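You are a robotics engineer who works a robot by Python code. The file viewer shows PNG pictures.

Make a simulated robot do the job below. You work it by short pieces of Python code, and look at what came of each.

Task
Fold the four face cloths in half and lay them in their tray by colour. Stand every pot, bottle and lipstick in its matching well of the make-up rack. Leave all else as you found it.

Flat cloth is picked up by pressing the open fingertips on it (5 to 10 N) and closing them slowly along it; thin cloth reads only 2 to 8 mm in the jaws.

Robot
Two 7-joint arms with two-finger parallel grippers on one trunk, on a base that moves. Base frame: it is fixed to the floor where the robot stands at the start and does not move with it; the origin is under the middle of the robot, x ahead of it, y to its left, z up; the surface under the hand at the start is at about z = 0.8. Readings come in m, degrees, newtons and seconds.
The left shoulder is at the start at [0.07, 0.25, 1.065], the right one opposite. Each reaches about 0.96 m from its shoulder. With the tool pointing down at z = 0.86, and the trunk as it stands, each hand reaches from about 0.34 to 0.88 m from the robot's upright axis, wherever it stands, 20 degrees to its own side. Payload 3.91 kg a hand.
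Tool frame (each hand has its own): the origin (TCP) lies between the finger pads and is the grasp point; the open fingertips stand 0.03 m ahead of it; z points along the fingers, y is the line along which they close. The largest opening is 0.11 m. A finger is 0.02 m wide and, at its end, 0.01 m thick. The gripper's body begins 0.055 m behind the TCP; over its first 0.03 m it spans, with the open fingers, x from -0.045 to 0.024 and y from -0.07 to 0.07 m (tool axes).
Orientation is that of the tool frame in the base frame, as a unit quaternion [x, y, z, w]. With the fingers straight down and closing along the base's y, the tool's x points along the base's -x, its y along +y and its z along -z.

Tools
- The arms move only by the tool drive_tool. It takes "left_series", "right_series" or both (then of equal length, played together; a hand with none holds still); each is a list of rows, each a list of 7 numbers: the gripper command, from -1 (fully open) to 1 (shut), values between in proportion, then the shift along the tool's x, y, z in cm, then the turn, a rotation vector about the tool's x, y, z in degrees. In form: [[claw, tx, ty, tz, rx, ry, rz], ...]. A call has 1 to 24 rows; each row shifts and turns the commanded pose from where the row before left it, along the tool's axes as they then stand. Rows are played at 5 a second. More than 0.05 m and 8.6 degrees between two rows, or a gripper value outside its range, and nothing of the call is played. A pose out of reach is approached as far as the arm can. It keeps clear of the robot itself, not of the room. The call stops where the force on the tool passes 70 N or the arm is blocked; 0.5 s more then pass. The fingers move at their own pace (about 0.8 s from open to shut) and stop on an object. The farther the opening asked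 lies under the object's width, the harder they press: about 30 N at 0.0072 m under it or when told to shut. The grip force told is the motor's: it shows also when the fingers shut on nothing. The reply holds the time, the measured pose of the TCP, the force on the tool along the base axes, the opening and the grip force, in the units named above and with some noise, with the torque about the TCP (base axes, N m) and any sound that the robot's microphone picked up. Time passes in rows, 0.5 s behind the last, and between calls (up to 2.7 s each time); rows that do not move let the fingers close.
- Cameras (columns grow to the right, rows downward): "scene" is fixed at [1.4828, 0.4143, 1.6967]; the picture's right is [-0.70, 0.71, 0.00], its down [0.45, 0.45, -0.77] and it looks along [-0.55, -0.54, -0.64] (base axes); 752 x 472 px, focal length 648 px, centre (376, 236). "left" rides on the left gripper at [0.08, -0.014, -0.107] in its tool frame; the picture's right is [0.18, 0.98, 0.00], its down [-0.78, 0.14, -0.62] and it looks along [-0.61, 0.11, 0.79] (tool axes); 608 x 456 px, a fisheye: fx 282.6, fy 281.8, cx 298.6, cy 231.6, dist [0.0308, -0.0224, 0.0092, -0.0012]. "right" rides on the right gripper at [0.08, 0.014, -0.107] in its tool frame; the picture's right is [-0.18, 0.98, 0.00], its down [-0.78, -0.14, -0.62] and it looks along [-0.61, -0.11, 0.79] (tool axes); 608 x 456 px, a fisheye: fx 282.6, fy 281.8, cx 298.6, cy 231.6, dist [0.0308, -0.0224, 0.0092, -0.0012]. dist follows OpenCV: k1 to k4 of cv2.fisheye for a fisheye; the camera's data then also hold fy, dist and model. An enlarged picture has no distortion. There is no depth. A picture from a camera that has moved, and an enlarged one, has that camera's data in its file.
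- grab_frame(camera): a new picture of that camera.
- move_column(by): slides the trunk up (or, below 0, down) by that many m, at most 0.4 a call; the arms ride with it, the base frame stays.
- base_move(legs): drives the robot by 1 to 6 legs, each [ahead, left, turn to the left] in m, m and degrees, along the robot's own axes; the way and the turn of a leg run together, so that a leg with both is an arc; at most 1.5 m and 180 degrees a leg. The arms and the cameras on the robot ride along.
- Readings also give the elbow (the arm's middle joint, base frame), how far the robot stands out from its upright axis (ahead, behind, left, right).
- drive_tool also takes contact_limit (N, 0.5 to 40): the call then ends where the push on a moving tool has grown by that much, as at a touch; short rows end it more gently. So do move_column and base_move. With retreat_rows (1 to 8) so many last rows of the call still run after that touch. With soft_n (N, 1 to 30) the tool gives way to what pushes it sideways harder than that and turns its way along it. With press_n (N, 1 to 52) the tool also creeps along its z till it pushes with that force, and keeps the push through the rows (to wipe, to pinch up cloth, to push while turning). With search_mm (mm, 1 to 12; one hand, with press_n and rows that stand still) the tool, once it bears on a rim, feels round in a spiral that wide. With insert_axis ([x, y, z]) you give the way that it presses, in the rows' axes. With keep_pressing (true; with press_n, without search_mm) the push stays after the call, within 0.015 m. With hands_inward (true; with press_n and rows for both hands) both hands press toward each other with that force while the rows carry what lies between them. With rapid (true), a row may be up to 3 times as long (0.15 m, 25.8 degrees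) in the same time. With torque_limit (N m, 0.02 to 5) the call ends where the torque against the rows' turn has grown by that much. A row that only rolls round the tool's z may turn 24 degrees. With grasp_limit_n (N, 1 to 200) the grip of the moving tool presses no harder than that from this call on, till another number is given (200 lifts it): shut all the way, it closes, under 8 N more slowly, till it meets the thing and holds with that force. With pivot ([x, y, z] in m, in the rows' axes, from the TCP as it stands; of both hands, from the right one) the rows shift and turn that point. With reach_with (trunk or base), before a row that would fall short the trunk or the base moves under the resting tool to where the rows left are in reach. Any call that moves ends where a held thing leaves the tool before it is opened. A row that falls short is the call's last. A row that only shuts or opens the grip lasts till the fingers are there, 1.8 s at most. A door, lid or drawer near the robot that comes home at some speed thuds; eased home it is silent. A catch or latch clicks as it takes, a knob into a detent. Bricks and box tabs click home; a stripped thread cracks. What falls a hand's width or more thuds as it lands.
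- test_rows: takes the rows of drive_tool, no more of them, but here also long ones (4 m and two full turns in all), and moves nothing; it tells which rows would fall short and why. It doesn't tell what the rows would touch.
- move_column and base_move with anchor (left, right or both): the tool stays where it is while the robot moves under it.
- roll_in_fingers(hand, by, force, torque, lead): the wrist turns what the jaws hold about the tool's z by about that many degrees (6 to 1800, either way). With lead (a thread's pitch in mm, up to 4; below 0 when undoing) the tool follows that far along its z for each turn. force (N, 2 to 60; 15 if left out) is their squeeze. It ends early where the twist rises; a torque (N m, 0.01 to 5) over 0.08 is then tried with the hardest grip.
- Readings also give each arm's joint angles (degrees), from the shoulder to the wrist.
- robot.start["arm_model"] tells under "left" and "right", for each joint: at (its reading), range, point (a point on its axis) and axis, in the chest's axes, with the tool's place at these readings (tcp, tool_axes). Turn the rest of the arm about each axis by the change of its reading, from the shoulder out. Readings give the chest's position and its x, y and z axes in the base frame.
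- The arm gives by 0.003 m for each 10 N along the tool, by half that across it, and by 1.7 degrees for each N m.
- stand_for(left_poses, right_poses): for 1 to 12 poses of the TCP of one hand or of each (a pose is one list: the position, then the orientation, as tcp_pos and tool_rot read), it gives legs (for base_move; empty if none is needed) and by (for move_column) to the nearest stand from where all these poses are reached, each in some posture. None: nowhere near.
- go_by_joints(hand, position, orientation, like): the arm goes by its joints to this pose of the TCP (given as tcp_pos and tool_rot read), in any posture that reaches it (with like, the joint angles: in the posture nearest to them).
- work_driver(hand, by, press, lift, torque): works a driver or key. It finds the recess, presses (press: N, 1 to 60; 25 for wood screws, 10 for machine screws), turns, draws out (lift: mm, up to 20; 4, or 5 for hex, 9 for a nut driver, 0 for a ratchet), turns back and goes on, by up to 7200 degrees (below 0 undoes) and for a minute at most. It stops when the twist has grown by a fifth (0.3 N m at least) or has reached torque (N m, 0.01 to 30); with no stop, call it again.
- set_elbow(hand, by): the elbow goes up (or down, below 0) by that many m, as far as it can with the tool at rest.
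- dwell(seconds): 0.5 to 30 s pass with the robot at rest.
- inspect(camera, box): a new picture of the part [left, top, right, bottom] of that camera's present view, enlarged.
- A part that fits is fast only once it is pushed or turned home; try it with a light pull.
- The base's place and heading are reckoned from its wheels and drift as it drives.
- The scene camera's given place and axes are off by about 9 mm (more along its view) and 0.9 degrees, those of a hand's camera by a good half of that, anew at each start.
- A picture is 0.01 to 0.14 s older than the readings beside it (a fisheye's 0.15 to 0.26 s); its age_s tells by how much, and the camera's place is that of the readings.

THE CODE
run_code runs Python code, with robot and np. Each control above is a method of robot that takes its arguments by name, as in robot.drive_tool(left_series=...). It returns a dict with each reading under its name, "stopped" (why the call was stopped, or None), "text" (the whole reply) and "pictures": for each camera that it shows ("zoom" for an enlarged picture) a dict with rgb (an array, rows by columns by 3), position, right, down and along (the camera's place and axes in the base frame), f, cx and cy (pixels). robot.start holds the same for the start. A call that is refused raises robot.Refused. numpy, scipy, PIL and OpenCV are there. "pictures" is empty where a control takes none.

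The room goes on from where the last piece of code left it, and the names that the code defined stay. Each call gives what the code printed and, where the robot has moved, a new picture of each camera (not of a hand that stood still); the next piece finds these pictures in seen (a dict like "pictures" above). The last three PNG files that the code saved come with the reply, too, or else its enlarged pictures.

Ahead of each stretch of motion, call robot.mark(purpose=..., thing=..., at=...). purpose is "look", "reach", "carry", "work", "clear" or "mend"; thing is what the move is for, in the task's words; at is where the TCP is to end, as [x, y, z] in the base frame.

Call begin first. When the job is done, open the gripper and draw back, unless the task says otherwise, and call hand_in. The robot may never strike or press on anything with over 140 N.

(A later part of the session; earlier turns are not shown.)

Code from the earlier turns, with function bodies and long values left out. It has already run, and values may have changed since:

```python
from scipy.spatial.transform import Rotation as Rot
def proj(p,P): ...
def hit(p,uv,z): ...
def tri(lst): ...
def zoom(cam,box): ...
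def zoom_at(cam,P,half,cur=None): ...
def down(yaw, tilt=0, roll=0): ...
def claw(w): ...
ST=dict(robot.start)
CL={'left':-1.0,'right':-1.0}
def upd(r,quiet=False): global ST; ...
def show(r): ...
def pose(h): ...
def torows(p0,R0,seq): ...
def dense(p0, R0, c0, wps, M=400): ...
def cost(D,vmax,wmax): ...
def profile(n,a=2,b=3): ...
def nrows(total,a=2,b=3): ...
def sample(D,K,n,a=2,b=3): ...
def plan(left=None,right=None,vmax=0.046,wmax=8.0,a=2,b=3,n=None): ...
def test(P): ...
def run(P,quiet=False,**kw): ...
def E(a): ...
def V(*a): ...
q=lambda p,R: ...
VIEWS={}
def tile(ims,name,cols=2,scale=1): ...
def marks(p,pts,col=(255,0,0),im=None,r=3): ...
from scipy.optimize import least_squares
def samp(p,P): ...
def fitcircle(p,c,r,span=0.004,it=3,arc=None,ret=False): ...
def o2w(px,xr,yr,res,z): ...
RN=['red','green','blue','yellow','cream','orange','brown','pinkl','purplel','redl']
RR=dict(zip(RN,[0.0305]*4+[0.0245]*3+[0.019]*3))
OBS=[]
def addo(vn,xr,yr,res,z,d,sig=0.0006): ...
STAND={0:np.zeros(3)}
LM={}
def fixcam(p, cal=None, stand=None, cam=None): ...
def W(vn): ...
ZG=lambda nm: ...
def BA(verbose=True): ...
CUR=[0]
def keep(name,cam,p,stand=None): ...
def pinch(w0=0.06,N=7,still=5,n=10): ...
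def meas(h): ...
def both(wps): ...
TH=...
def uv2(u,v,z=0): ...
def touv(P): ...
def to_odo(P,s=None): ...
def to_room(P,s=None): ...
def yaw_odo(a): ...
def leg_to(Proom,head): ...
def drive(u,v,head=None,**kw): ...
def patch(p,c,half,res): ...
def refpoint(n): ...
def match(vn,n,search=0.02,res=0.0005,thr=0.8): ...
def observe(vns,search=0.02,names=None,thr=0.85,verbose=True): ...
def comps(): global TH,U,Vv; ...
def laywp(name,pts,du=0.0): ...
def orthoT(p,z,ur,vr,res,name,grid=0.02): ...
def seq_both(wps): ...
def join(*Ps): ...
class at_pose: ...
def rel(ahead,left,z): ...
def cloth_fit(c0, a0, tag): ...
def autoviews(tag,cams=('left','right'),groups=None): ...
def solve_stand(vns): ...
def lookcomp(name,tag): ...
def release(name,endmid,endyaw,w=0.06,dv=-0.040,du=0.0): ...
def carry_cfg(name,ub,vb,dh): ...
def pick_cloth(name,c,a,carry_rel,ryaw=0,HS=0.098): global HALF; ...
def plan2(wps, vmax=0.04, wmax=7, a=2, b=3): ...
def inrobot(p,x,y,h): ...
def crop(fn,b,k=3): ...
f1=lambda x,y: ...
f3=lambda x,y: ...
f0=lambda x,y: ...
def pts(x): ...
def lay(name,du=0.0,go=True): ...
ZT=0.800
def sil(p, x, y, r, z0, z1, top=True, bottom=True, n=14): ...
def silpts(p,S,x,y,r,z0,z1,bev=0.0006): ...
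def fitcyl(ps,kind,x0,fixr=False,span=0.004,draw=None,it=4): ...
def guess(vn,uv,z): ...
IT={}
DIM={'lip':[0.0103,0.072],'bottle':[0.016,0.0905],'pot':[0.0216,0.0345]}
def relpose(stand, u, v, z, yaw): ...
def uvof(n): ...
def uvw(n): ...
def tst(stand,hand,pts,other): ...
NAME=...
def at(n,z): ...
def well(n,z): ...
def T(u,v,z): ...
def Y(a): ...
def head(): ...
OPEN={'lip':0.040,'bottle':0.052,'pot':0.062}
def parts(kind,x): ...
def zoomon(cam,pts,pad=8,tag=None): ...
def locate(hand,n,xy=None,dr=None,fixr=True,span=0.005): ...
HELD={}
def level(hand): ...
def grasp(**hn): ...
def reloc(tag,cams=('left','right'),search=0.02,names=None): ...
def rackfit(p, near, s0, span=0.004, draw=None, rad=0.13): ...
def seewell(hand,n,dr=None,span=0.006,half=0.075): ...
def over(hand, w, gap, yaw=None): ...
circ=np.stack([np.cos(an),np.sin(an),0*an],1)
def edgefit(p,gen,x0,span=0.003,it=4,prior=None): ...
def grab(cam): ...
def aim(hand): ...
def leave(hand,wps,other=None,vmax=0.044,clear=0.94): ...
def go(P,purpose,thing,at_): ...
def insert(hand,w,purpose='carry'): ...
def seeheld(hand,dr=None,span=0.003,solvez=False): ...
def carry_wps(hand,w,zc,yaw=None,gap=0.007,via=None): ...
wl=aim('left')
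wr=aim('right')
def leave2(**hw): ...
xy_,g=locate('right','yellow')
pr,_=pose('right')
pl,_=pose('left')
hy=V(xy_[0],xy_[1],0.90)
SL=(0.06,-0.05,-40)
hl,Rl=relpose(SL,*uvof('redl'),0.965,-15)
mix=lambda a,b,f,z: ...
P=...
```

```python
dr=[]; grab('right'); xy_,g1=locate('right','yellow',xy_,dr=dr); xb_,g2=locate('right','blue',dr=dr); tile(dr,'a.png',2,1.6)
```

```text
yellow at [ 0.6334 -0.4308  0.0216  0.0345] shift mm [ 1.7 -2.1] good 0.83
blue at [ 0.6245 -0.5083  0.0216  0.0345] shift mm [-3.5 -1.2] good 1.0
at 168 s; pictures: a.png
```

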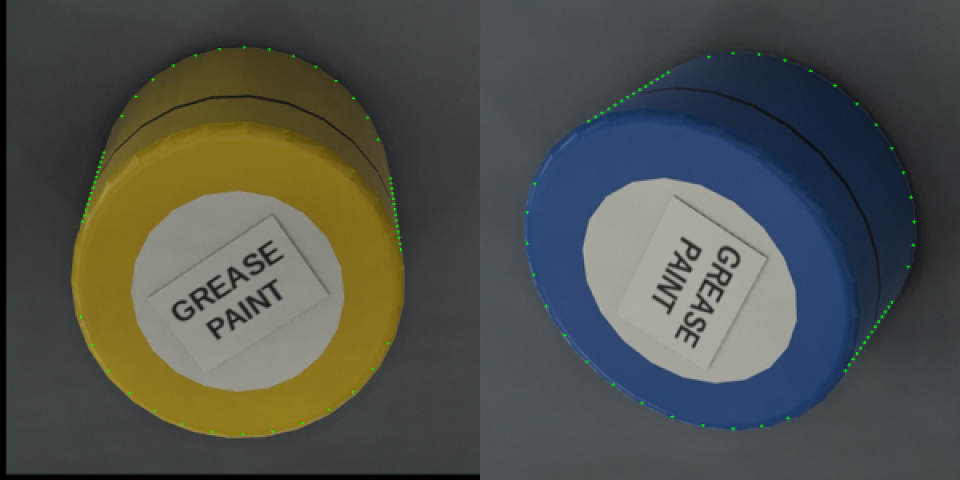

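```python
def wellguess(hand,n,near):
    w,_=seewell(hand,near); w=w+Rot.from_euler('z',-0.3,degrees=True).apply(well(n,0)-well(near,0)); w[2]=0.8185; return w
grab('right'); w0=wellguess('right','yellow','redl')
r=grasp(right=('yellow',xy_))
dr=[]; nb,g=seeheld('right',dr,solvez=True); tile(dr,'b.png',1)
assert g>0.55 and 0.038<ST['right_opening']<0.046
HELD['right']['bot']=nb
R_=carry_wps('right',w0,0.905,via=[(T(0.475,-0.448,0.907),None,None)])
r=go(plan(right=R_,vmax=0.035,a=2,b=4),'carry','yellow pot',R_[-1][0]-V(0,0,0.02))
```

```text
redl well [ 0.5347 -0.2903  0.8175] shift [-0.9 -0.1 -1. ] [-0.41 -0.02 -0.01] good 0.86 305
t 170.4 stopped None base [0.0627, -0.2927, 3.2] chest [0.0657, -0.289, 1.062]
  left [0.7844, 0.3022, 0.9663] [-0.241, 0.97, 0.001, 0.0] F [-0.1, 0.6, -0.5] open 0.0403 grip 0.0 elbow [0.4224, 0.2203, 1.1052] q [98.1, 39.2, -89.9, 33.0, 88.9, -97.9, 18.2]
  right [0.6311, -0.4306, 0.8512] [-0.116, 0.993, 0.001, -0.002] F [-1.2, 0.7, 2.1] open 0.0425 grip 17.8 elbow [0.4738, -0.7719, 1.0519] q [87.7, 41.9, -90.0, 106.9, -92.2, 88.9, -124.9]
  >> right joints allow a turn about the tool's z of: [300.0, -40.0]
yellow at [ 0.633  -0.4302  0.0216  0.0345] shift mm [-0.4  0.6] good 0.95
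right bottom in the tool frame [-0.5 -0.1 50. ] axis [ 1.1e-03 -9.0e-04 -1.0e+00]
  foot-top [0.  0.1] dz 0.0
held foot [-0.5 -0.  50.1] 0.92 top [-0.5  0.  15.6] 1.0
11 rows: every row is in reach
t 173.1 stopped None base [0.0627, -0.2927, 3.2] chest [0.0661, -0.2902, 1.0628]
  left [0.7845, 0.3023, 0.9664] [-0.241, 0.97, 0.001, 0.0] F [-0.8, 0.2, -0.1] open 0.0403 grip 0.0 elbow [0.4213, 0.2212, 1.1112] q [98.0, 39.2, -89.9, 33.1, 88.9, -97.8, 18.2]
  right [0.4682, -0.314, 0.8775] [-0.116, 0.993, 0.001, -0.002] F [-0.8, 0.0, -0.7] open 0.0425 grip 17.5 elbow [0.5202, -0.6833, 1.0615] q [89.7, 27.9, -88.7, 126.1, -89.7, 91.0, -91.8]
  >> right joints allow a turn about the tool's z of: [260.0, -80.0]
at 173 s; pictures: scene, right, a.png, b.png
```

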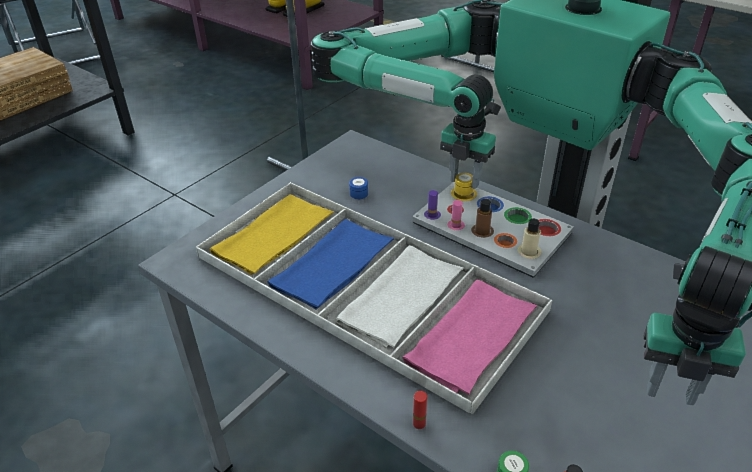

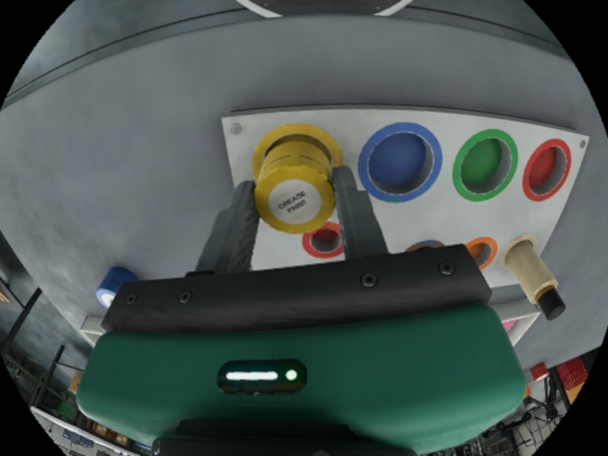

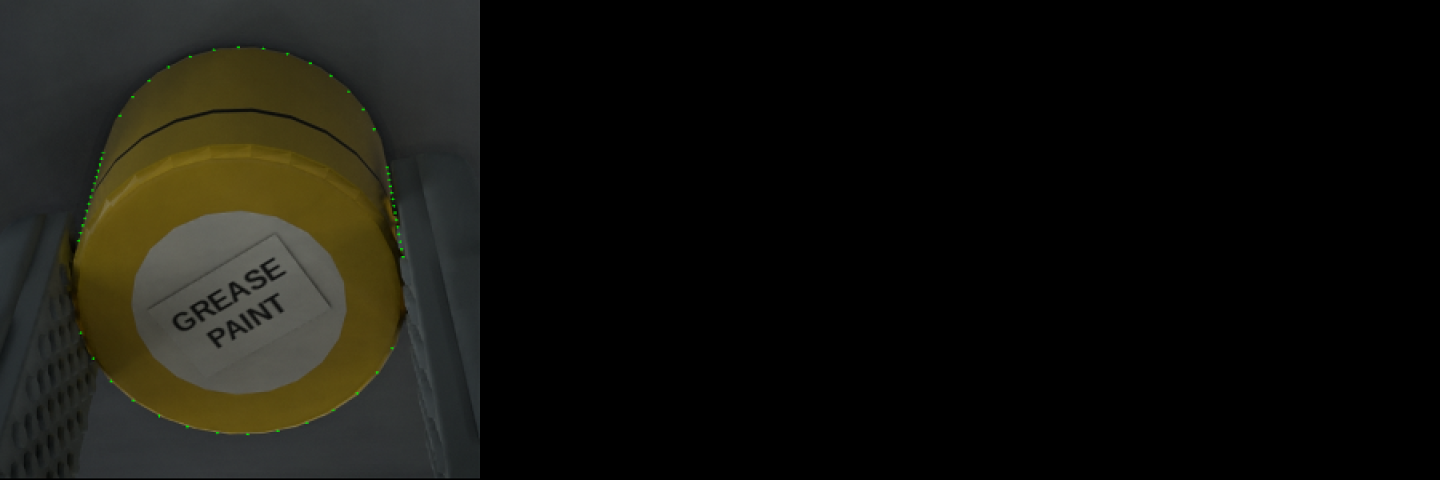

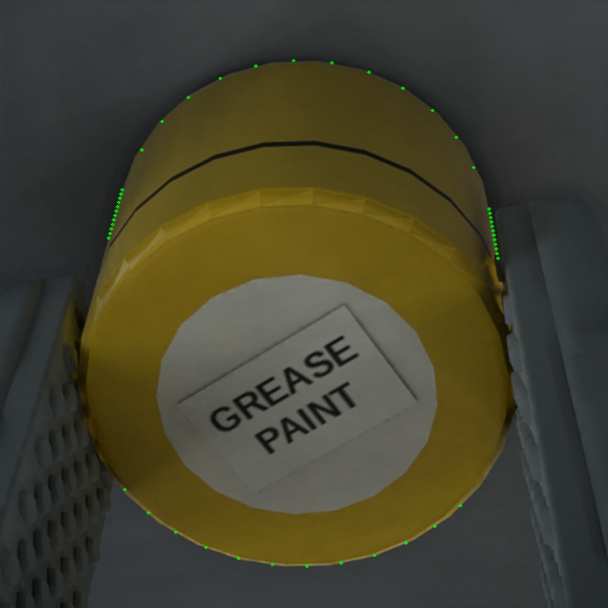

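```python
wr=aim('right')
```

```text
held foot [-0.5 -0.  50.1] 0.86 top [-0.4  0.1 15.6] 1.0
yellow well [ 0.4793 -0.3155  0.8128] shift [ 4.8  0.4 -5.6] [-0.11 -0.    0.  ] good 0.38 100
foot minus well, mm [-9.9 -1.3 14.9] lean [ 0.07 -0.08]
at 173 s; pictures: aim_right.png
```

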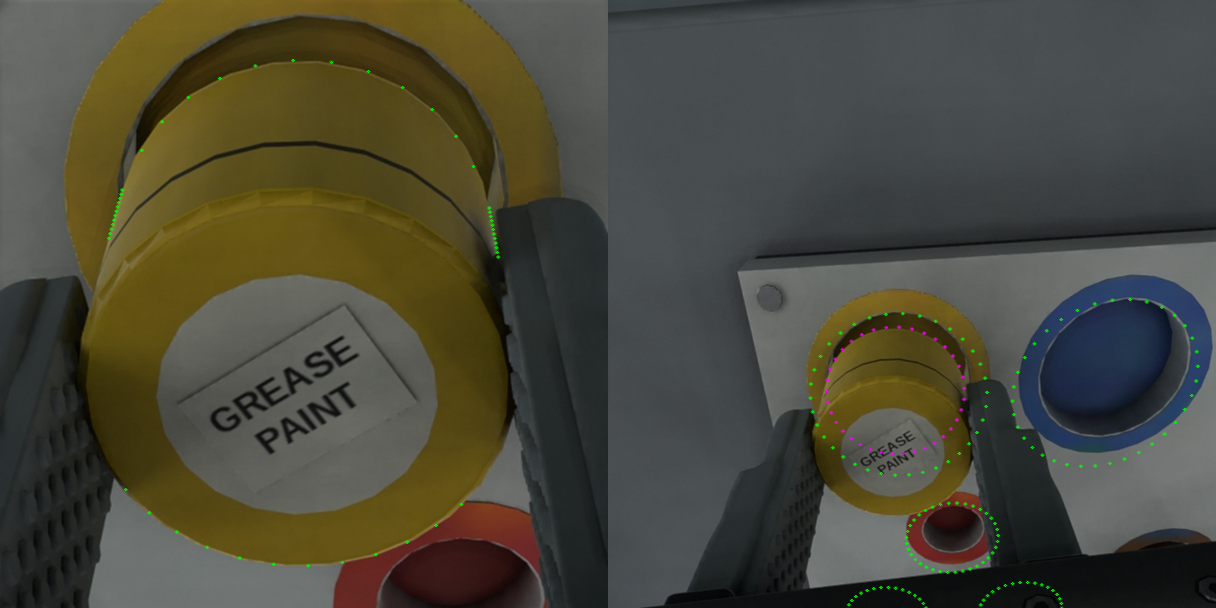

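```python
# take the offset that all rack fits at this stand showed into the stand itself
c=LM['w_pinkl']; tgt=to_odo(c)+V(-0.0025,0.0005,0); s=STAND[CUR[0]].copy(); s[2]+=np.radians(0.35); s[:2]=(c-Rot.from_euler('z',s[2]).apply(tgt))[:2]; STAND[CUR[0]]=s
def seewell(hand,n,dr=None,span=0.003,half=0.085,starts=(0,0.003),minn=60):
    c=well(n,0.8185); R=pose(hand)[1]; ex,ey=R.apply([1,0,0])*V(1,1,0),R.apply([0,1,0])*V(1,1,0)
    pts=[c+a*ex+b*ey for a in (-0.045,0.045) for b in (-0.045,0.045)]+[well(m,0.8185)+RR[m]*d for m in RN if np.linalg.norm(LM['w_'+m]-LM['w_'+n])<0.1 for d in circ[::6]]
    p=fixcam(zoomon(hand,pts,3)); best=None
    offs=[(0,0)]+[(k*np.cos(a),k*np.sin(a)) for k in starts if k>0 for a in np.arange(6)*np.pi/3]
    for dx,dy in offs:
        d=[]; s0=STAND[CUR[0]]+V(dx,dy,0)
        try: tf,x,good,m=rackfit(p,n,s0,span,d)
        except Exception as e: continue
        if best is None or good*m>best[2]*best[3]: best=(tf,x,good,m,d)
    tf,x,good,m,d=best; w=tf(LM['w_'+n])
    if dr is not None: dr.append(d[0])
    print(n,'well',np.round(w,4),'shift',np.round((w-c)*1000,1),np.round(np.degrees(x[3:]),2),'good',round(good,2),m); global LASTFIT; LASTFIT=(good,m,tf)
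    return w,p
wr=aim('right')
```

```text
held foot [-0.5 -0.  50.1] 0.86 top [-0.4  0.1 15.6] 1.0
yellow well [ 0.4707 -0.3157  0.8172] shift [-0.9 -0.9 -1.3] [-0.14 -0.38  0.2 ] good 0.83 180
foot minus well, mm [-1.3 -1.1 10.6] lean [ 0.07 -0.08]
at 173 s; pictures: aim_right.png
```

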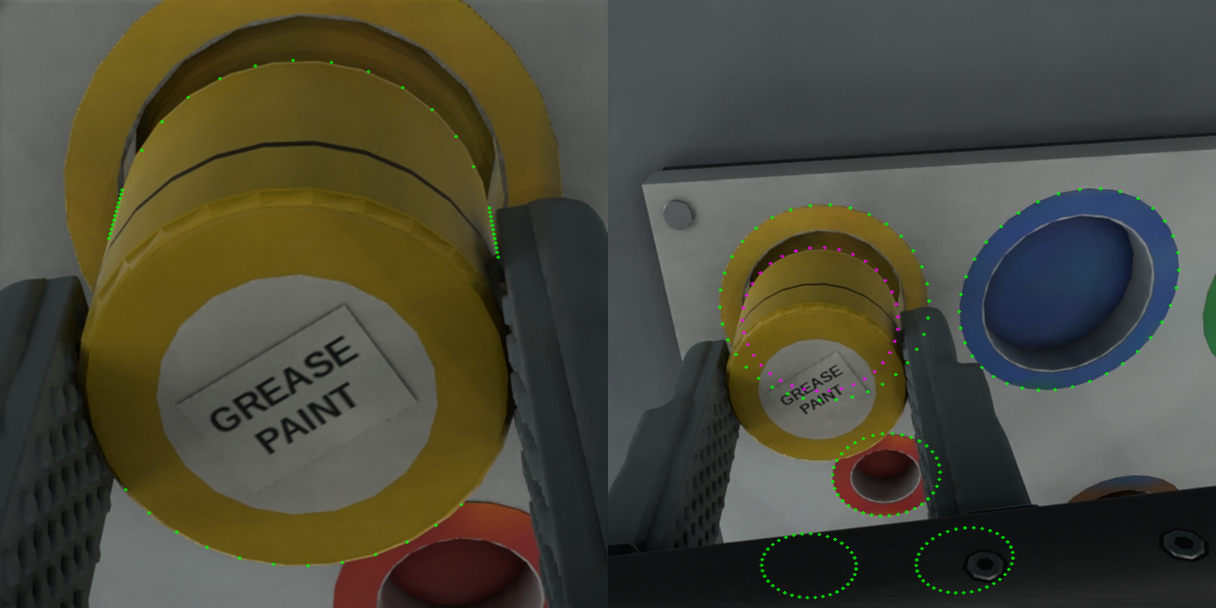

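```python
d=insert('right',wr); assert d>0.0095
pr,_=pose('right'); hb=V(xb_[0],xb_[1],0.90)
P=leave2(right=[(T(0.45,-0.43,0.915),None,None),(mix(pr,hb,0.85,0.915),Y(5),None),(hb,Y(5),claw(0.058))])
r=go(P,'reach','blue pot',hb-V(0,0,0.05))
```

```text
t 174.9 stopped stopped in row 7 (right hand): the force on the tool changed by as much as was asked; the commanded pose now lies on the row's line, as far along as the tool got base [0.0627, -0.2927, 3.2] chest [0.066, -0.2902, 1.0627]
  left [0.7846, 0.3022, 0.9663] [-0.241, 0.97, 0.001, 0.0] F [-0.1, -0.6, -0.6] open 0.0403 grip 0.0 elbow [0.4213, 0.2212, 1.1112] q [98.0, 39.2, -89.9, 33.1, 88.9, -97.8, 18.2]
  right [0.4704, -0.3148, 0.8574] [-0.116, 0.993, 0.001, -0.003] F [-0.8, 0.0, -0.7] open 0.0425 grip 17.9 elbow [0.5188, -0.6827, 1.0468] q [87.8, 27.7, -90.3, 125.5, -92.5, 89.9, -92.1]
  >> right joints allow a turn about the tool's z of: [260.0, -80.0] | stopped in row 7 (right hand): the force on the tool changed by as much as was asked; the commanded pose now lies on the row's line, as far along as the tool got
sunk by mm 11.7 off [1.5 0.5]
10 rows: every row is in reach
t 178.4 stopped None base [0.0627, -0.2927, 3.2] chest [0.0666, -0.2918, 1.0625]
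  left [0.7846, 0.3017, 0.9667] [-0.241, 0.97, 0.001, 0.0] F [0.2, -0.5, 0.4] open 0.0403 grip 0.1 elbow [0.4212, 0.217, 1.1102] q [98.2, 39.2, -89.9, 33.0, 88.9, -97.9, 18.1]
  right [0.6258, -0.506, 0.8997] [-0.114, 0.993, -0.001, 0.002] F [0.1, 0.1, 0.2] open 0.0572 grip 0.1 elbow [0.425, -0.8244, 1.0648] q [90.4, 51.8, -85.8, 110.1, -88.7, 93.8, -131.2]
  >> right joints allow a turn about the tool's z of: [300.0, -40.0]
at 178 s; pictures: scene, right
```

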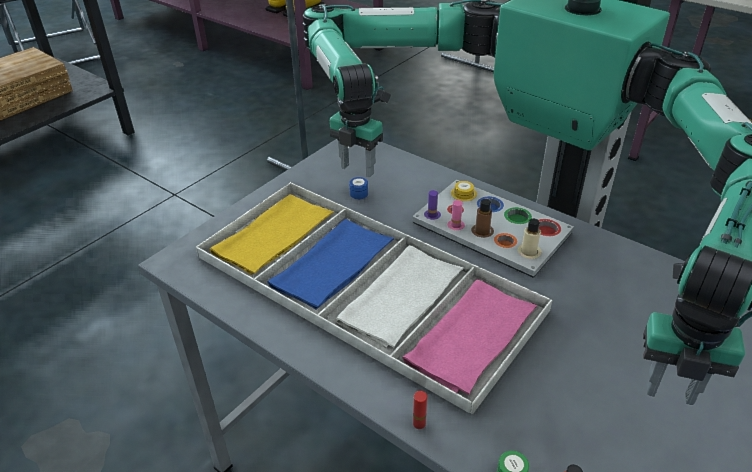

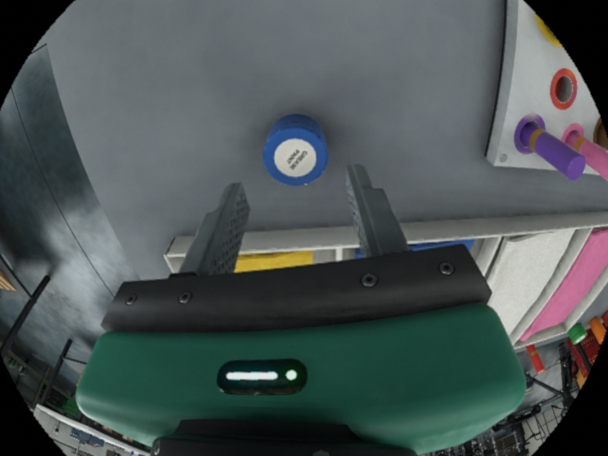

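```python
dr=[]; grab('right'); xb_,g=locate('right','blue',xb_,dr=dr); assert g>0.7
r=grasp(right=('blue',xb_))
dr=[]; nb,g=seeheld('right',dr,solvez=True); tile(dr,'b.png',1)
assert g>0.55 and 0.038<ST['right_opening']<0.046
HELD['right']['bot']=nb
R_=carry_wps('right',well('blue',0.8185),0.917,via=[(T(0.452,-0.42,0.919),None,None)],gap=0.006)
r=go(plan(right=R_,vmax=0.04,a=2,b=4),'carry','blue pot',R_[-1][0]-V(0,0,0.02))
```

```text
blue at [ 0.6246 -0.5077  0.0216  0.0345] shift mm [0.1 0.6] good 0.97
t 180.6 stopped None base [0.0627, -0.2927, 3.2] chest [0.0667, -0.2918, 1.0624]
  left [0.7847, 0.3016, 0.9666] [-0.241, 0.97, 0.001, 0.0] F [-0.1, -0.6, 0.3] open 0.0403 grip 0.1 elbow [0.4212, 0.217, 1.1102] q [98.1, 39.2, -89.9, 32.9, 88.9, -97.9, 18.1]
  right [0.6197, -0.5079, 0.8512] [-0.113, 0.994, 0.003, -0.003] F [0.4, 0.2, -0.8] open 0.0426 grip 18.3 elbow [0.4202, -0.8247, 1.0423] q [85.9, 52.5, -87.5, 110.8, -92.5, 89.9, -131.3]
  >> right joints allow a turn about the tool's z of: [300.0, -40.0]
blue at [ 0.6231 -0.5075  0.0216  0.0345] shift mm [-1.5  0.1] good 0.95
right bottom in the tool frame [-1.8 -0.2 51.8] axis [ 0.0034  0.0037 -1.    ]
  foot-top [-0.1  0.1] dz -0.1
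held foot [-1.8 -0.2 51.7] 1.0 top [-1.8 -0.  17.2] 1.0
13 rows: every row is in reach
t 184.2 stopped None base [0.0627, -0.2926, 3.2] chest [0.0675, -0.2893, 1.0629]
  left [0.7846, 0.3023, 0.9663] [-0.241, 0.97, 0.001, 0.0] F [0.7, 0.3, -0.7] open 0.0403 grip 0.0 elbow [0.4203, 0.2224, 1.1081] q [98.1, 39.3, -89.9, 33.2, 88.9, -97.8, 18.3]
  right [0.4633, -0.2479, 0.8743] [-0.114, 0.993, 0.003, -0.003] F [0.2, -0.1, 0.1] open 0.0426 grip 17.9 elbow [0.543, -0.6114, 1.0626] q [89.6, 17.1, -89.1, 119.4, -90.0, 90.5, -87.3]
  >> right joints allow a turn about the tool's z of: [260.0, -80.0]
at 184 s; pictures: scene, right, a.png, b.png
```

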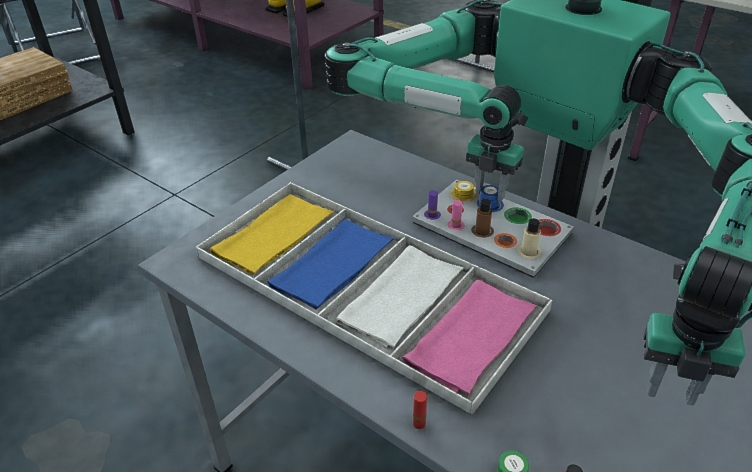

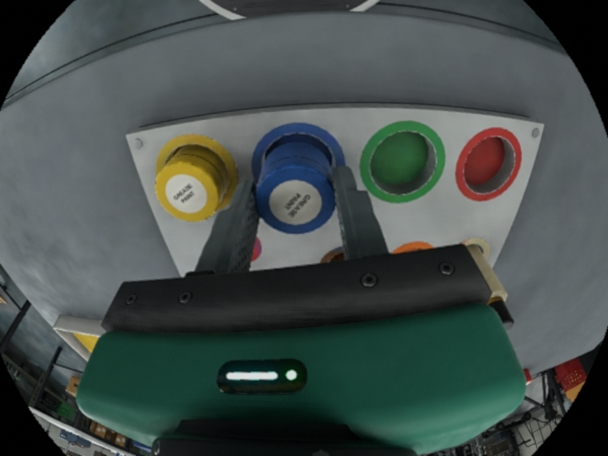

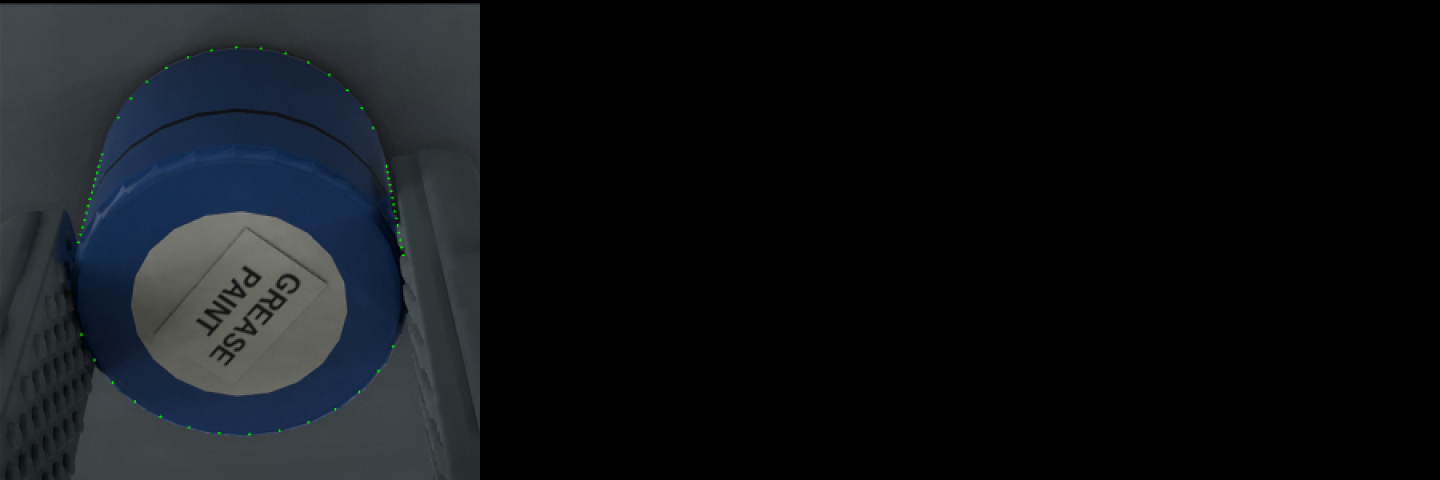

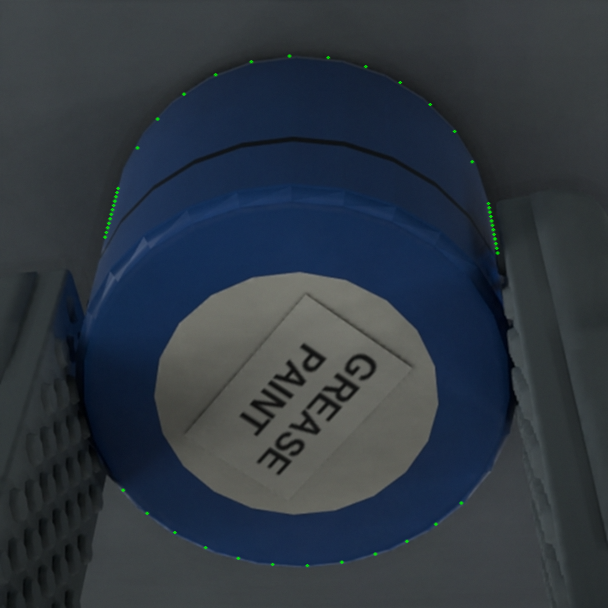

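```python
wr=aim('right')
```

```text
held foot [-1.8 -0.2 51.7] 0.97 top [-1.8 -0.  17.2] 1.0
blue well [ 0.4632 -0.2464  0.8175] shift [-0.1 -0.9 -1. ] [-0.07 -0.21 -0.23] good 0.77 225
foot minus well, mm [ 1.5 -1.   5.5] lean [-0.05  0.01]
at 184 s; pictures: aim_right.png
```

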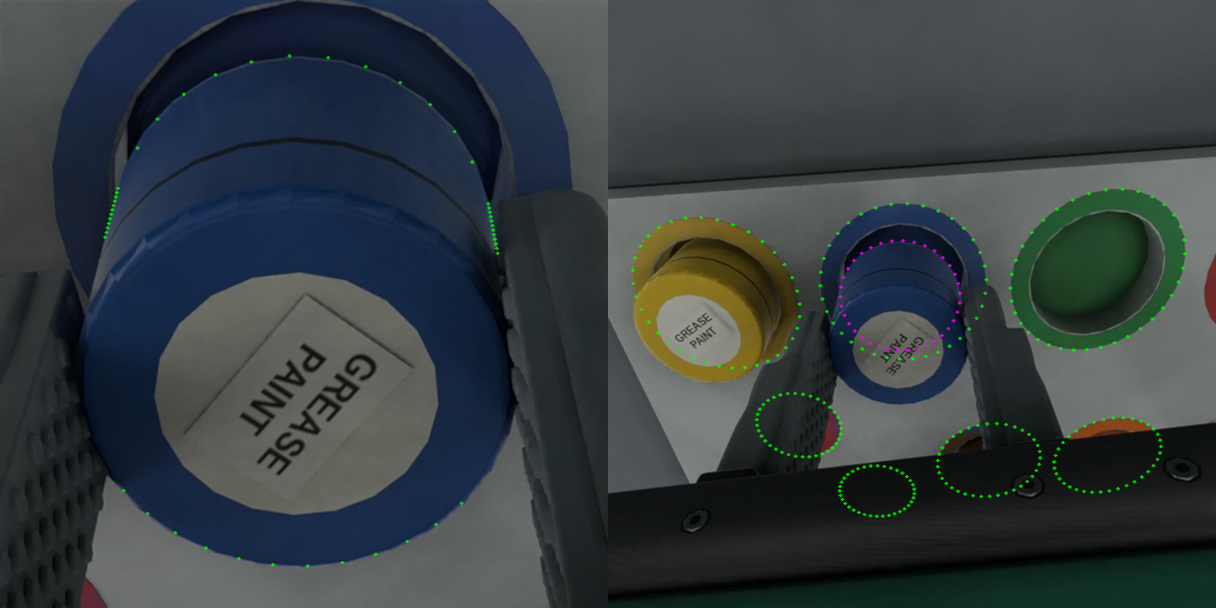

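```python
d=insert('right',wr); assert d>0.0095
pr,_=pose('right'); pk=rel(0.42,-0.23,0.985)
P=leave2(right=[(mix(pr,pk,0.15,0.93),None,None),(pk,down(head()),claw(0.08))])
r=go(P,'clear','blue pot',pk); assert not r['stopped']
robot.mark(purpose='reach',thing='red lipstick',at=list(at('redl',0.875)))
r=drive(SL[0]+0.005,SL[1],TH+SL[2])
print(touv(to_room(pose('left')[0])),uvof('redl'))
```

```text
t 186.3 stopped stopped in row 7 (right hand): the force on the tool changed by as much as was asked; the commanded pose now lies on the row's line, as far along as the tool got base [0.0627, -0.2927, 3.2] chest [0.0674, -0.2893, 1.0629]
  left [0.7846, 0.3022, 0.9664] [-0.241, 0.97, 0.001, 0.0] F [-0.4, -0.8, -0.7] open 0.0403 grip 0.1 elbow [0.4203, 0.2224, 1.1081] q [98.1, 39.3, -89.9, 33.2, 88.9, -97.9, 18.3]
  right [0.4607, -0.2458, 0.8585] [-0.114, 0.993, 0.003, -0.003] F [-0.2, 1.6, -0.3] open 0.0426 grip 17.7 elbow [0.5397, -0.6122, 1.0508] q [88.2, 16.9, -90.5, 119.5, -92.1, 89.6, -87.0]
  >> right joints allow a turn about the tool's z of: [260.0, -80.0] | stopped in row 7 (right hand): the force on the tool changed by as much as was asked; the commanded pose now lies on the row's line, as far along as the tool got
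sunk by mm 10.7 off [0.3 0.3]
11 rows: every row is in reach
t 189.3 stopped None base [0.0627, -0.2926, 3.2] chest [0.0666, -0.2901, 1.0636]
  left [0.7847, 0.3016, 0.9666] [-0.241, 0.97, 0.001, 0.0] F [0.0, 0.1, 0.0] open 0.0403 grip 0.0 elbow [0.4203, 0.2224, 1.1081] q [98.0, 39.2, -89.9, 32.9, 88.9, -97.8, 18.1]
  right [0.4937, -0.4985, 0.9843] [-0.03, 1.0, -0.001, 0.001] F [1.1, -0.7, -0.4] open 0.0796 grip 0.1 elbow [0.3952, -0.8478, 1.0965] q [96.7, 57.3, -76.9, 130.2, -75.2, 101.9, -105.2]
  >> right joints allow a turn about the tool's z of: [280.0, -70.0]
leg [ -0.052   0.242 -35.114] aim [ 0.0721 -0.0492  0.    ]
t 191.5 stopped None base [0.0709, -0.0406, -30.8] chest [0.073, -0.0422, 1.065]
  left [0.9989, 0.0439, 0.9675] [0.055, 0.999, 0.002, 0.001] F [-0.7, -0.6, -0.3] open 0.0403 grip 0.0 elbow [0.6516, 0.1808, 1.1063] q [98.0, 39.1, -89.9, 32.9, 88.9, -97.8, 18.1]
  right [0.3102, -0.4559, 0.985] [0.265, 0.964, -0.002, -0.001] F [-0.3, 0.0, 0.0] open 0.0796 grip 0.1 elbow [0.0327, -0.689, 1.0981] q [96.7, 57.3, -76.9, 130.2, -75.2, 102.0, -105.1]
[ 0.99567815 -0.08814728  0.9675    ] [ 0.98832314 -0.11169752]
at 191 s; pictures: scene, right, left
```

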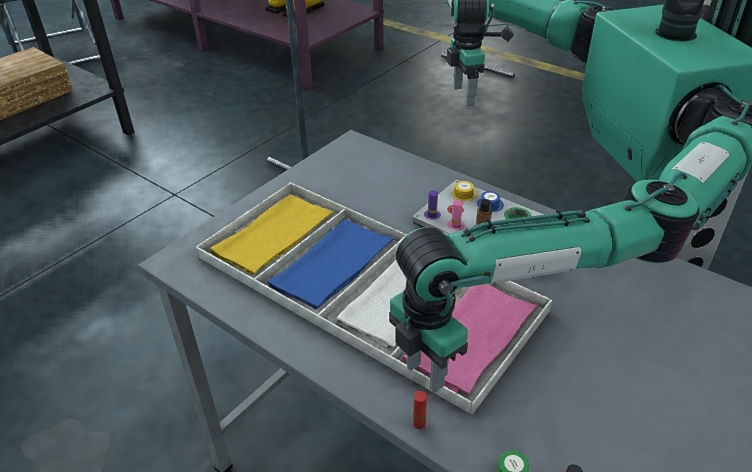

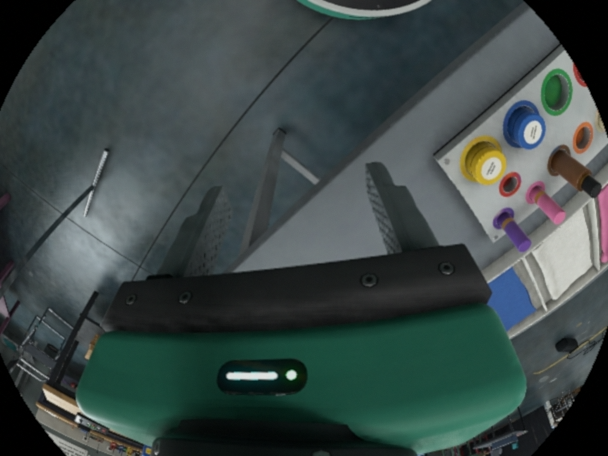

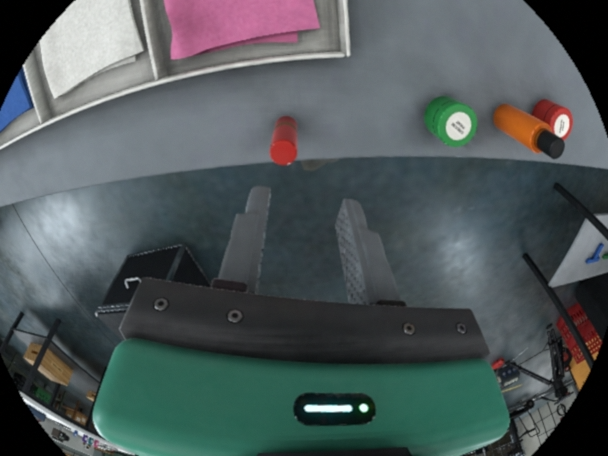

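```python
pc=fixcam(grab('left')); dr=[]
xr_,g=locate('left','redl',hit(pc,(283,153),0.872),dr=dr); xg_,g=locate('left','green',hit(pc,(459,126),0.8345),dr=dr); xo_,g=locate('left','orange',hit(pc,(555,148),0.8905),dr=dr)
tile(dr,'a.png',3,1.3)
grab('right'); keep('r30_rack','right',zoom('right',[440,50,608,250])); observe(['r30_rack'],0.015,['w_green','w_orange','w_redl','w_red'])
s0=STAND[CUR[0]].copy(); ob=[o for o in OBS if o[0]=='r30_rack']
f=least_squares(lambda s:np.concatenate([(proj(fixcam(VIEWS[v],stand=s),LM[n])-uv)/sg for v,n,uv,sg in ob]+[(to_room(V(xr_[0],xr_[1],0),s)[:2]-IT['redl']['x'][:2])/0.0005]),s0,loss='soft_l1',x_scale=0.001); STAND[CUR[0]]=f.x; print(f.x,np.round(f.fun,1))
IT['green']['x'][:2]=to_room(V(*xg_[:2],0))[:2]; IT['orange']['x'][:2]=to_room(V(*xo_[:2],0))[:2]; print(uvof('green'),uvof('orange'))
keep('l30_pink','left',zoom('left',[150,0,360,80])); orthoT(W('l30_pink'),0.810,(0.78,0.95),(-0.24,-0.04),0.0003,'b.png',0.01)
test(plan(left=[(V(xr_[0],xr_[1],0.905),level('left'),None),(V(xr_[0],xr_[1],0.875),None,None)]));
```

```text
redl at [0.9923 0.0293 0.0103 0.072 ] shift mm [-0.6  0.3] good 0.76
green at [0.963  0.1889 0.0216 0.0345] shift mm [ 0.4 -1. ] good 0.66
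orange at [0.946  0.2702 0.016  0.0905] shift mm [0.1 4.3] good 0.94
r30_rack [('w_green', [-3.6, 1.1], 0.98), ('w_orange', [-3.9, 1.9], 0.95), ('w_redl', [-2.8, 1.8], 0.96)]
[ 0.00539698  0.01474571 -0.02138396] [-0.3  0.6  0.9 -0.4  1.3  1.4  7.5  1.3]
[0.98796698 0.05056053] [0.98386964 0.13354138]
5 rows: every row is in reach
at 191 s; pictures: scene, a.png, b.png
```

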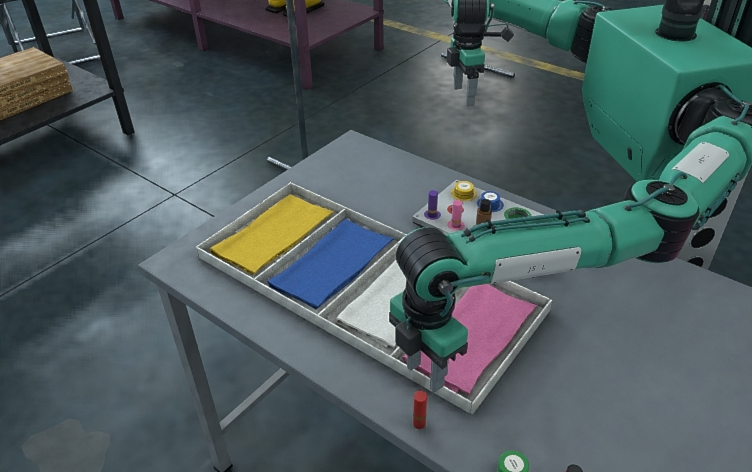

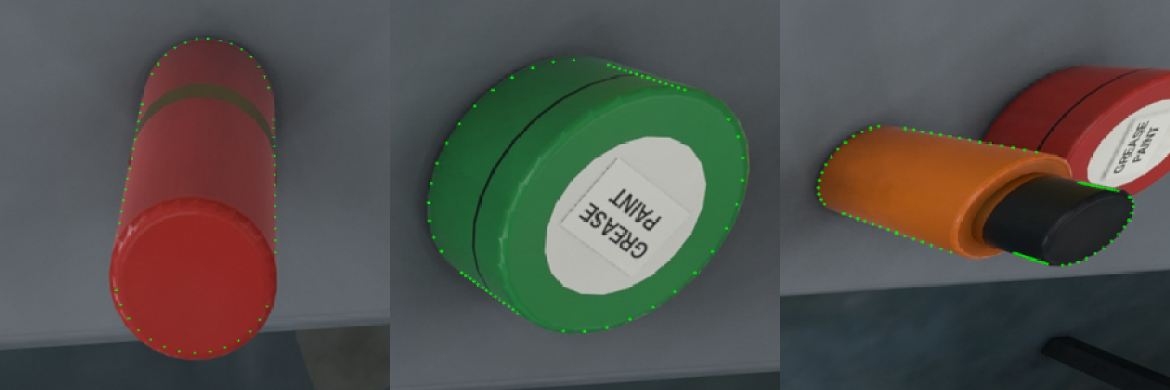

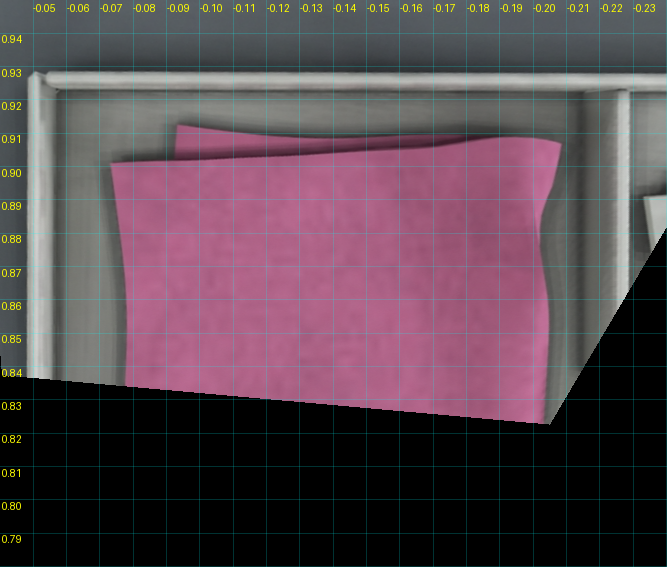

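```python
grab('left'); r=grasp(left=('redl',xr_))
dr=[]; nb,g=seeheld('left',dr,solvez=True); tile(dr,'b.png',1)
assert g>0.55 and 0.017<ST['left_opening']<0.024
HELD['left']['bot']=nb
p,R=pose('left'); pw,Rw=over('left',well('redl',0.8185),0.022)
L_=[(p+V(0,0,0.045),R,None),(mix(p,pw,0.12,0.958),None,None),(mix(p,pw,0.6,0.985),None,None),(mix(p,pw,0.93,0.982),Rw,None),(mix(p,pw,1,0.955),Rw,None),(pw,Rw,None)]
r=go(plan(left=L_,vmax=0.044,a=2,b=5),'carry','red lipstick',pw-V(0,0,0.035))
```

```text
t 195.1 stopped None base [0.0709, -0.0406, -30.7] chest [0.0741, -0.0415, 1.0627]
  left [0.9928, 0.0314, 0.8727] [0.054, 0.999, 0.0, 0.001] F [0.0, 0.0, 0.5] open 0.0203 grip 17.8 elbow [0.654, 0.1899, 1.0606] q [89.3, 40.8, -87.2, 38.7, 87.9, -90.7, 22.2]
  right [0.3113, -0.4535, 0.9856] [0.265, 0.964, -0.001, 0.0] F [0.3, 0.4, 0.3] open 0.0796 grip 0.0 elbow [0.0368, -0.6867, 1.097] q [96.7, 57.3, -76.9, 130.2, -75.2, 102.0, -105.1]
  >> left joints allow a turn about the tool's z of: [190.0, -150.0]
redl at [0.9948 0.0285 0.0103 0.072 ] shift mm [ 2.4 -0.8] good 0.55
left bottom in the tool frame [-1.8  0.4 73.6] axis [ 0.    -0.001 -1.   ]
  foot-top [-1.   0.6] dz -1.8
held foot [-0.2 -0.6 71.7] 0.83 top [-0.3 -0.1 -0.3] 1.0
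19 rows: every row is in reach
t 199.8 stopped None base [0.0709, -0.0406, -30.7] chest [0.0735, -0.0429, 1.0638]
  left [0.5333, -0.2843, 0.9149] [0.054, 0.999, 0.0, 0.001] F [0.5, 0.0, -1.0] open 0.0202 grip 17.8 elbow [0.6497, 0.0686, 1.0912] q [94.5, 23.3, -88.9, 104.6, 94.4, -91.7, 105.8]
  right [0.3102, -0.4541, 0.9844] [0.265, 0.964, -0.001, 0.0] F [-1.7, -0.2, 0.3] open 0.0796 grip 0.0 elbow [0.036, -0.6886, 1.0947] q [96.5, 57.2, -76.6, 130.1, -75.2, 102.1, -105.1]
  >> left joints allow a turn about the tool's z of: [270.0, -90.0]
at 200 s; pictures: scene, left, a.png, b.png
```

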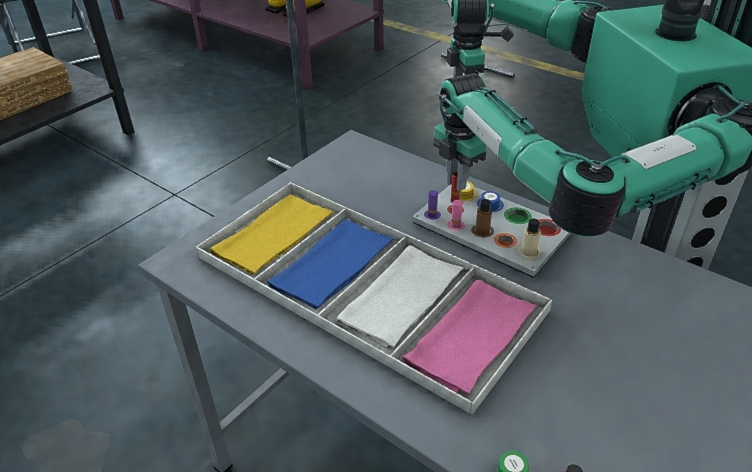

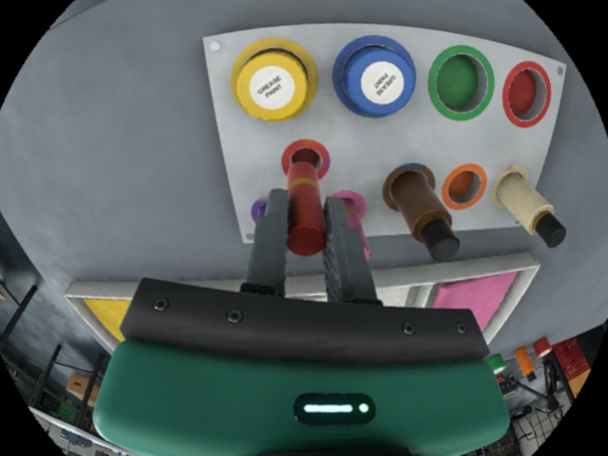

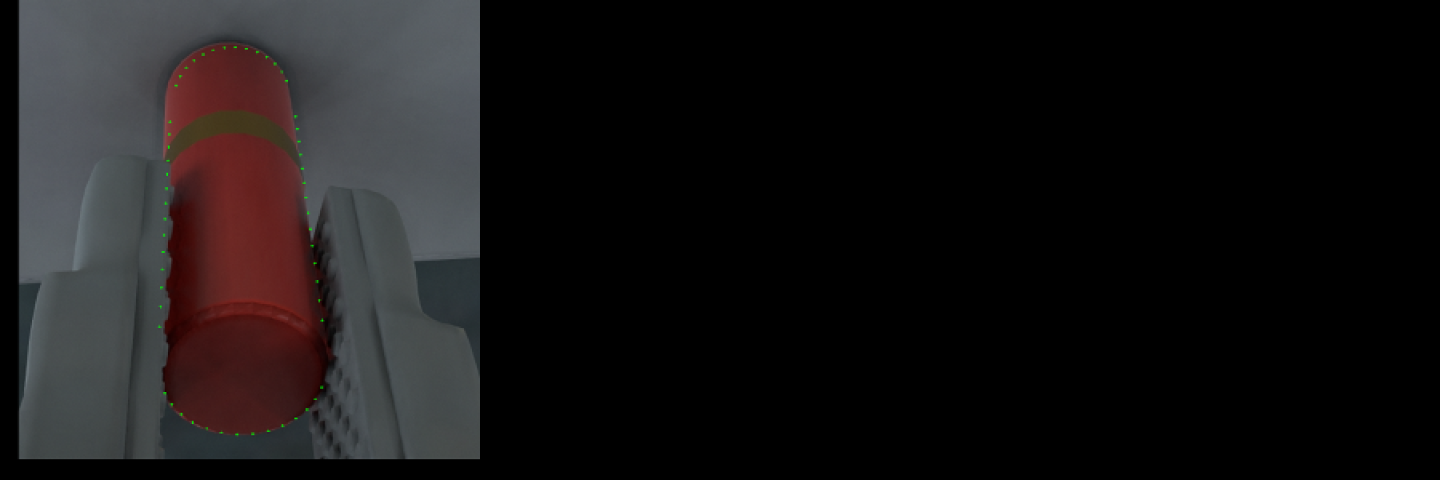

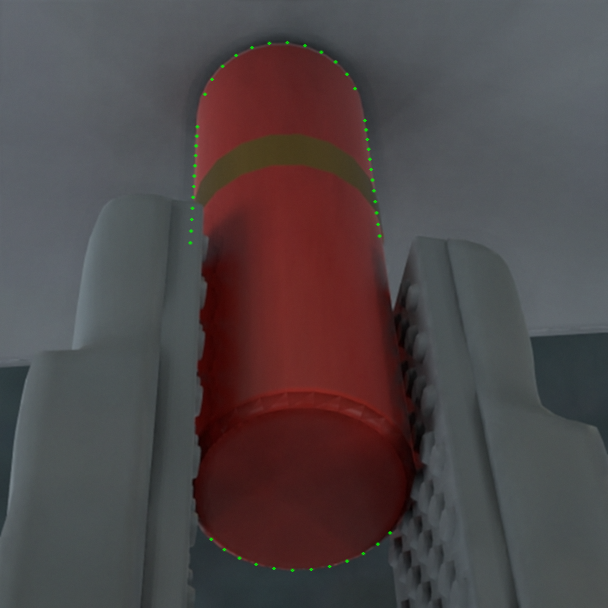

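```python
wl=aim('left')
```

```text
held foot [-0.2 -0.5 71.7] 0.86 top [-0.2 -0.  -0.3] 0.92
redl well [ 0.5341 -0.2831  0.8186] shift [2.9 4.2 0.1] [-0.28  0.01 -0.16] good 0.81 353
foot minus well, mm [-1.1 -3.1 24.1] lean [-0.11 -0.08]
at 200 s; pictures: aim_left.png
```

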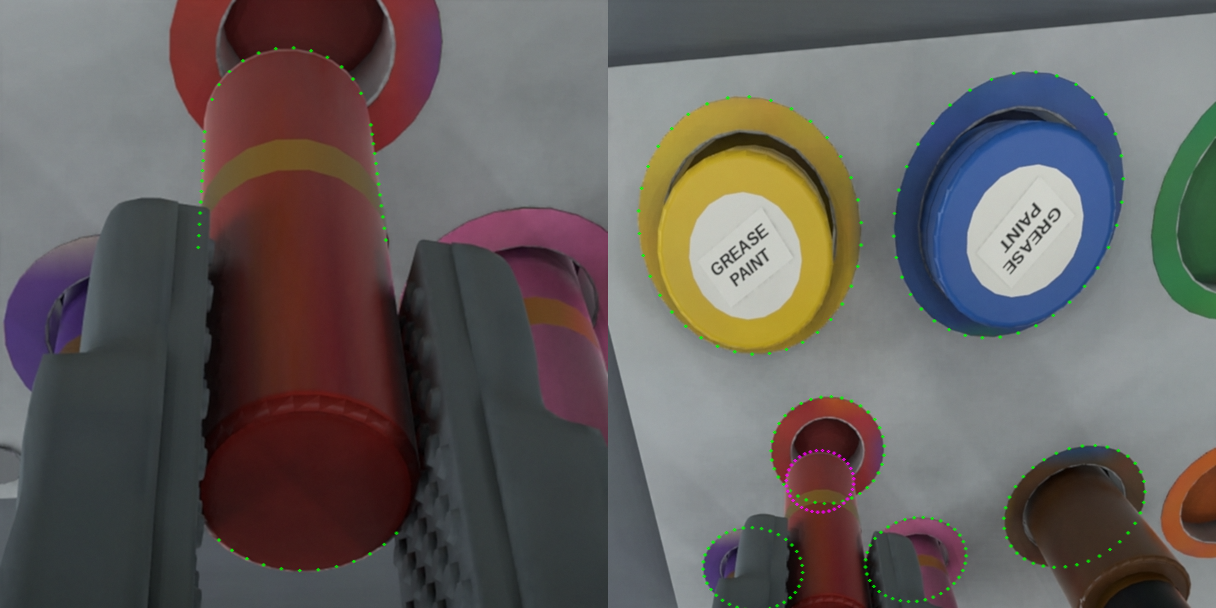

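```python
def adopt():
    tf=LASTFIT[2]; a,b=LM['w_red'],LM['w_purplel']; A,B=tf(a),tf(b)
    th=np.arctan2(*(b-a)[[1,0]])-np.arctan2(*(B-A)[[1,0]]); t=(a+b)/2-Rot.from_euler('z',th).apply((A+B)/2); STAND[CUR[0]]=V(t[0],t[1],th)
adopt()
def approach(hand,w,gap=0.004):
    p0,R=pose(hand); tgt=w-R.apply(HELD[hand]['bot']); g0=p0[2]-tgt[2]
    seq=[(tgt+V(0,0,gap+(g0-gap)*f),R,1) for f in (0.6,0.22,0)]
    robot.mark(purpose='carry',thing=NAME[HELD[hand]['n']],at=list(tgt-V(0,0,0.0135)))
    return run({hand+'_series':torows(p0,R,seq)})
r=approach('left',wl)
```

```text
t 200.7 stopped None base [0.0709, -0.0406, -30.7] chest [0.0735, -0.0429, 1.0638]
  left [0.5323, -0.2812, 0.8918] [0.054, 0.999, 0.0, 0.001] F [-0.4, -0.1, -0.6] open 0.0202 grip 17.5 elbow [0.653, 0.0713, 1.0798] q [92.7, 23.7, -90.0, 105.4, 92.4, -90.4, 106.1]
  right [0.3103, -0.4541, 0.9844] [0.265, 0.964, -0.001, 0.0] F [0.5, -0.4, -0.4] open 0.0796 grip 0.0 elbow [0.036, -0.6886, 1.0947] q [96.5, 57.2, -76.6, 130.1, -75.2, 102.1, -105.1]
  >> left joints allow a turn about the tool's z of: [270.0, -60.0]
at 201 s; pictures: scene, left
```

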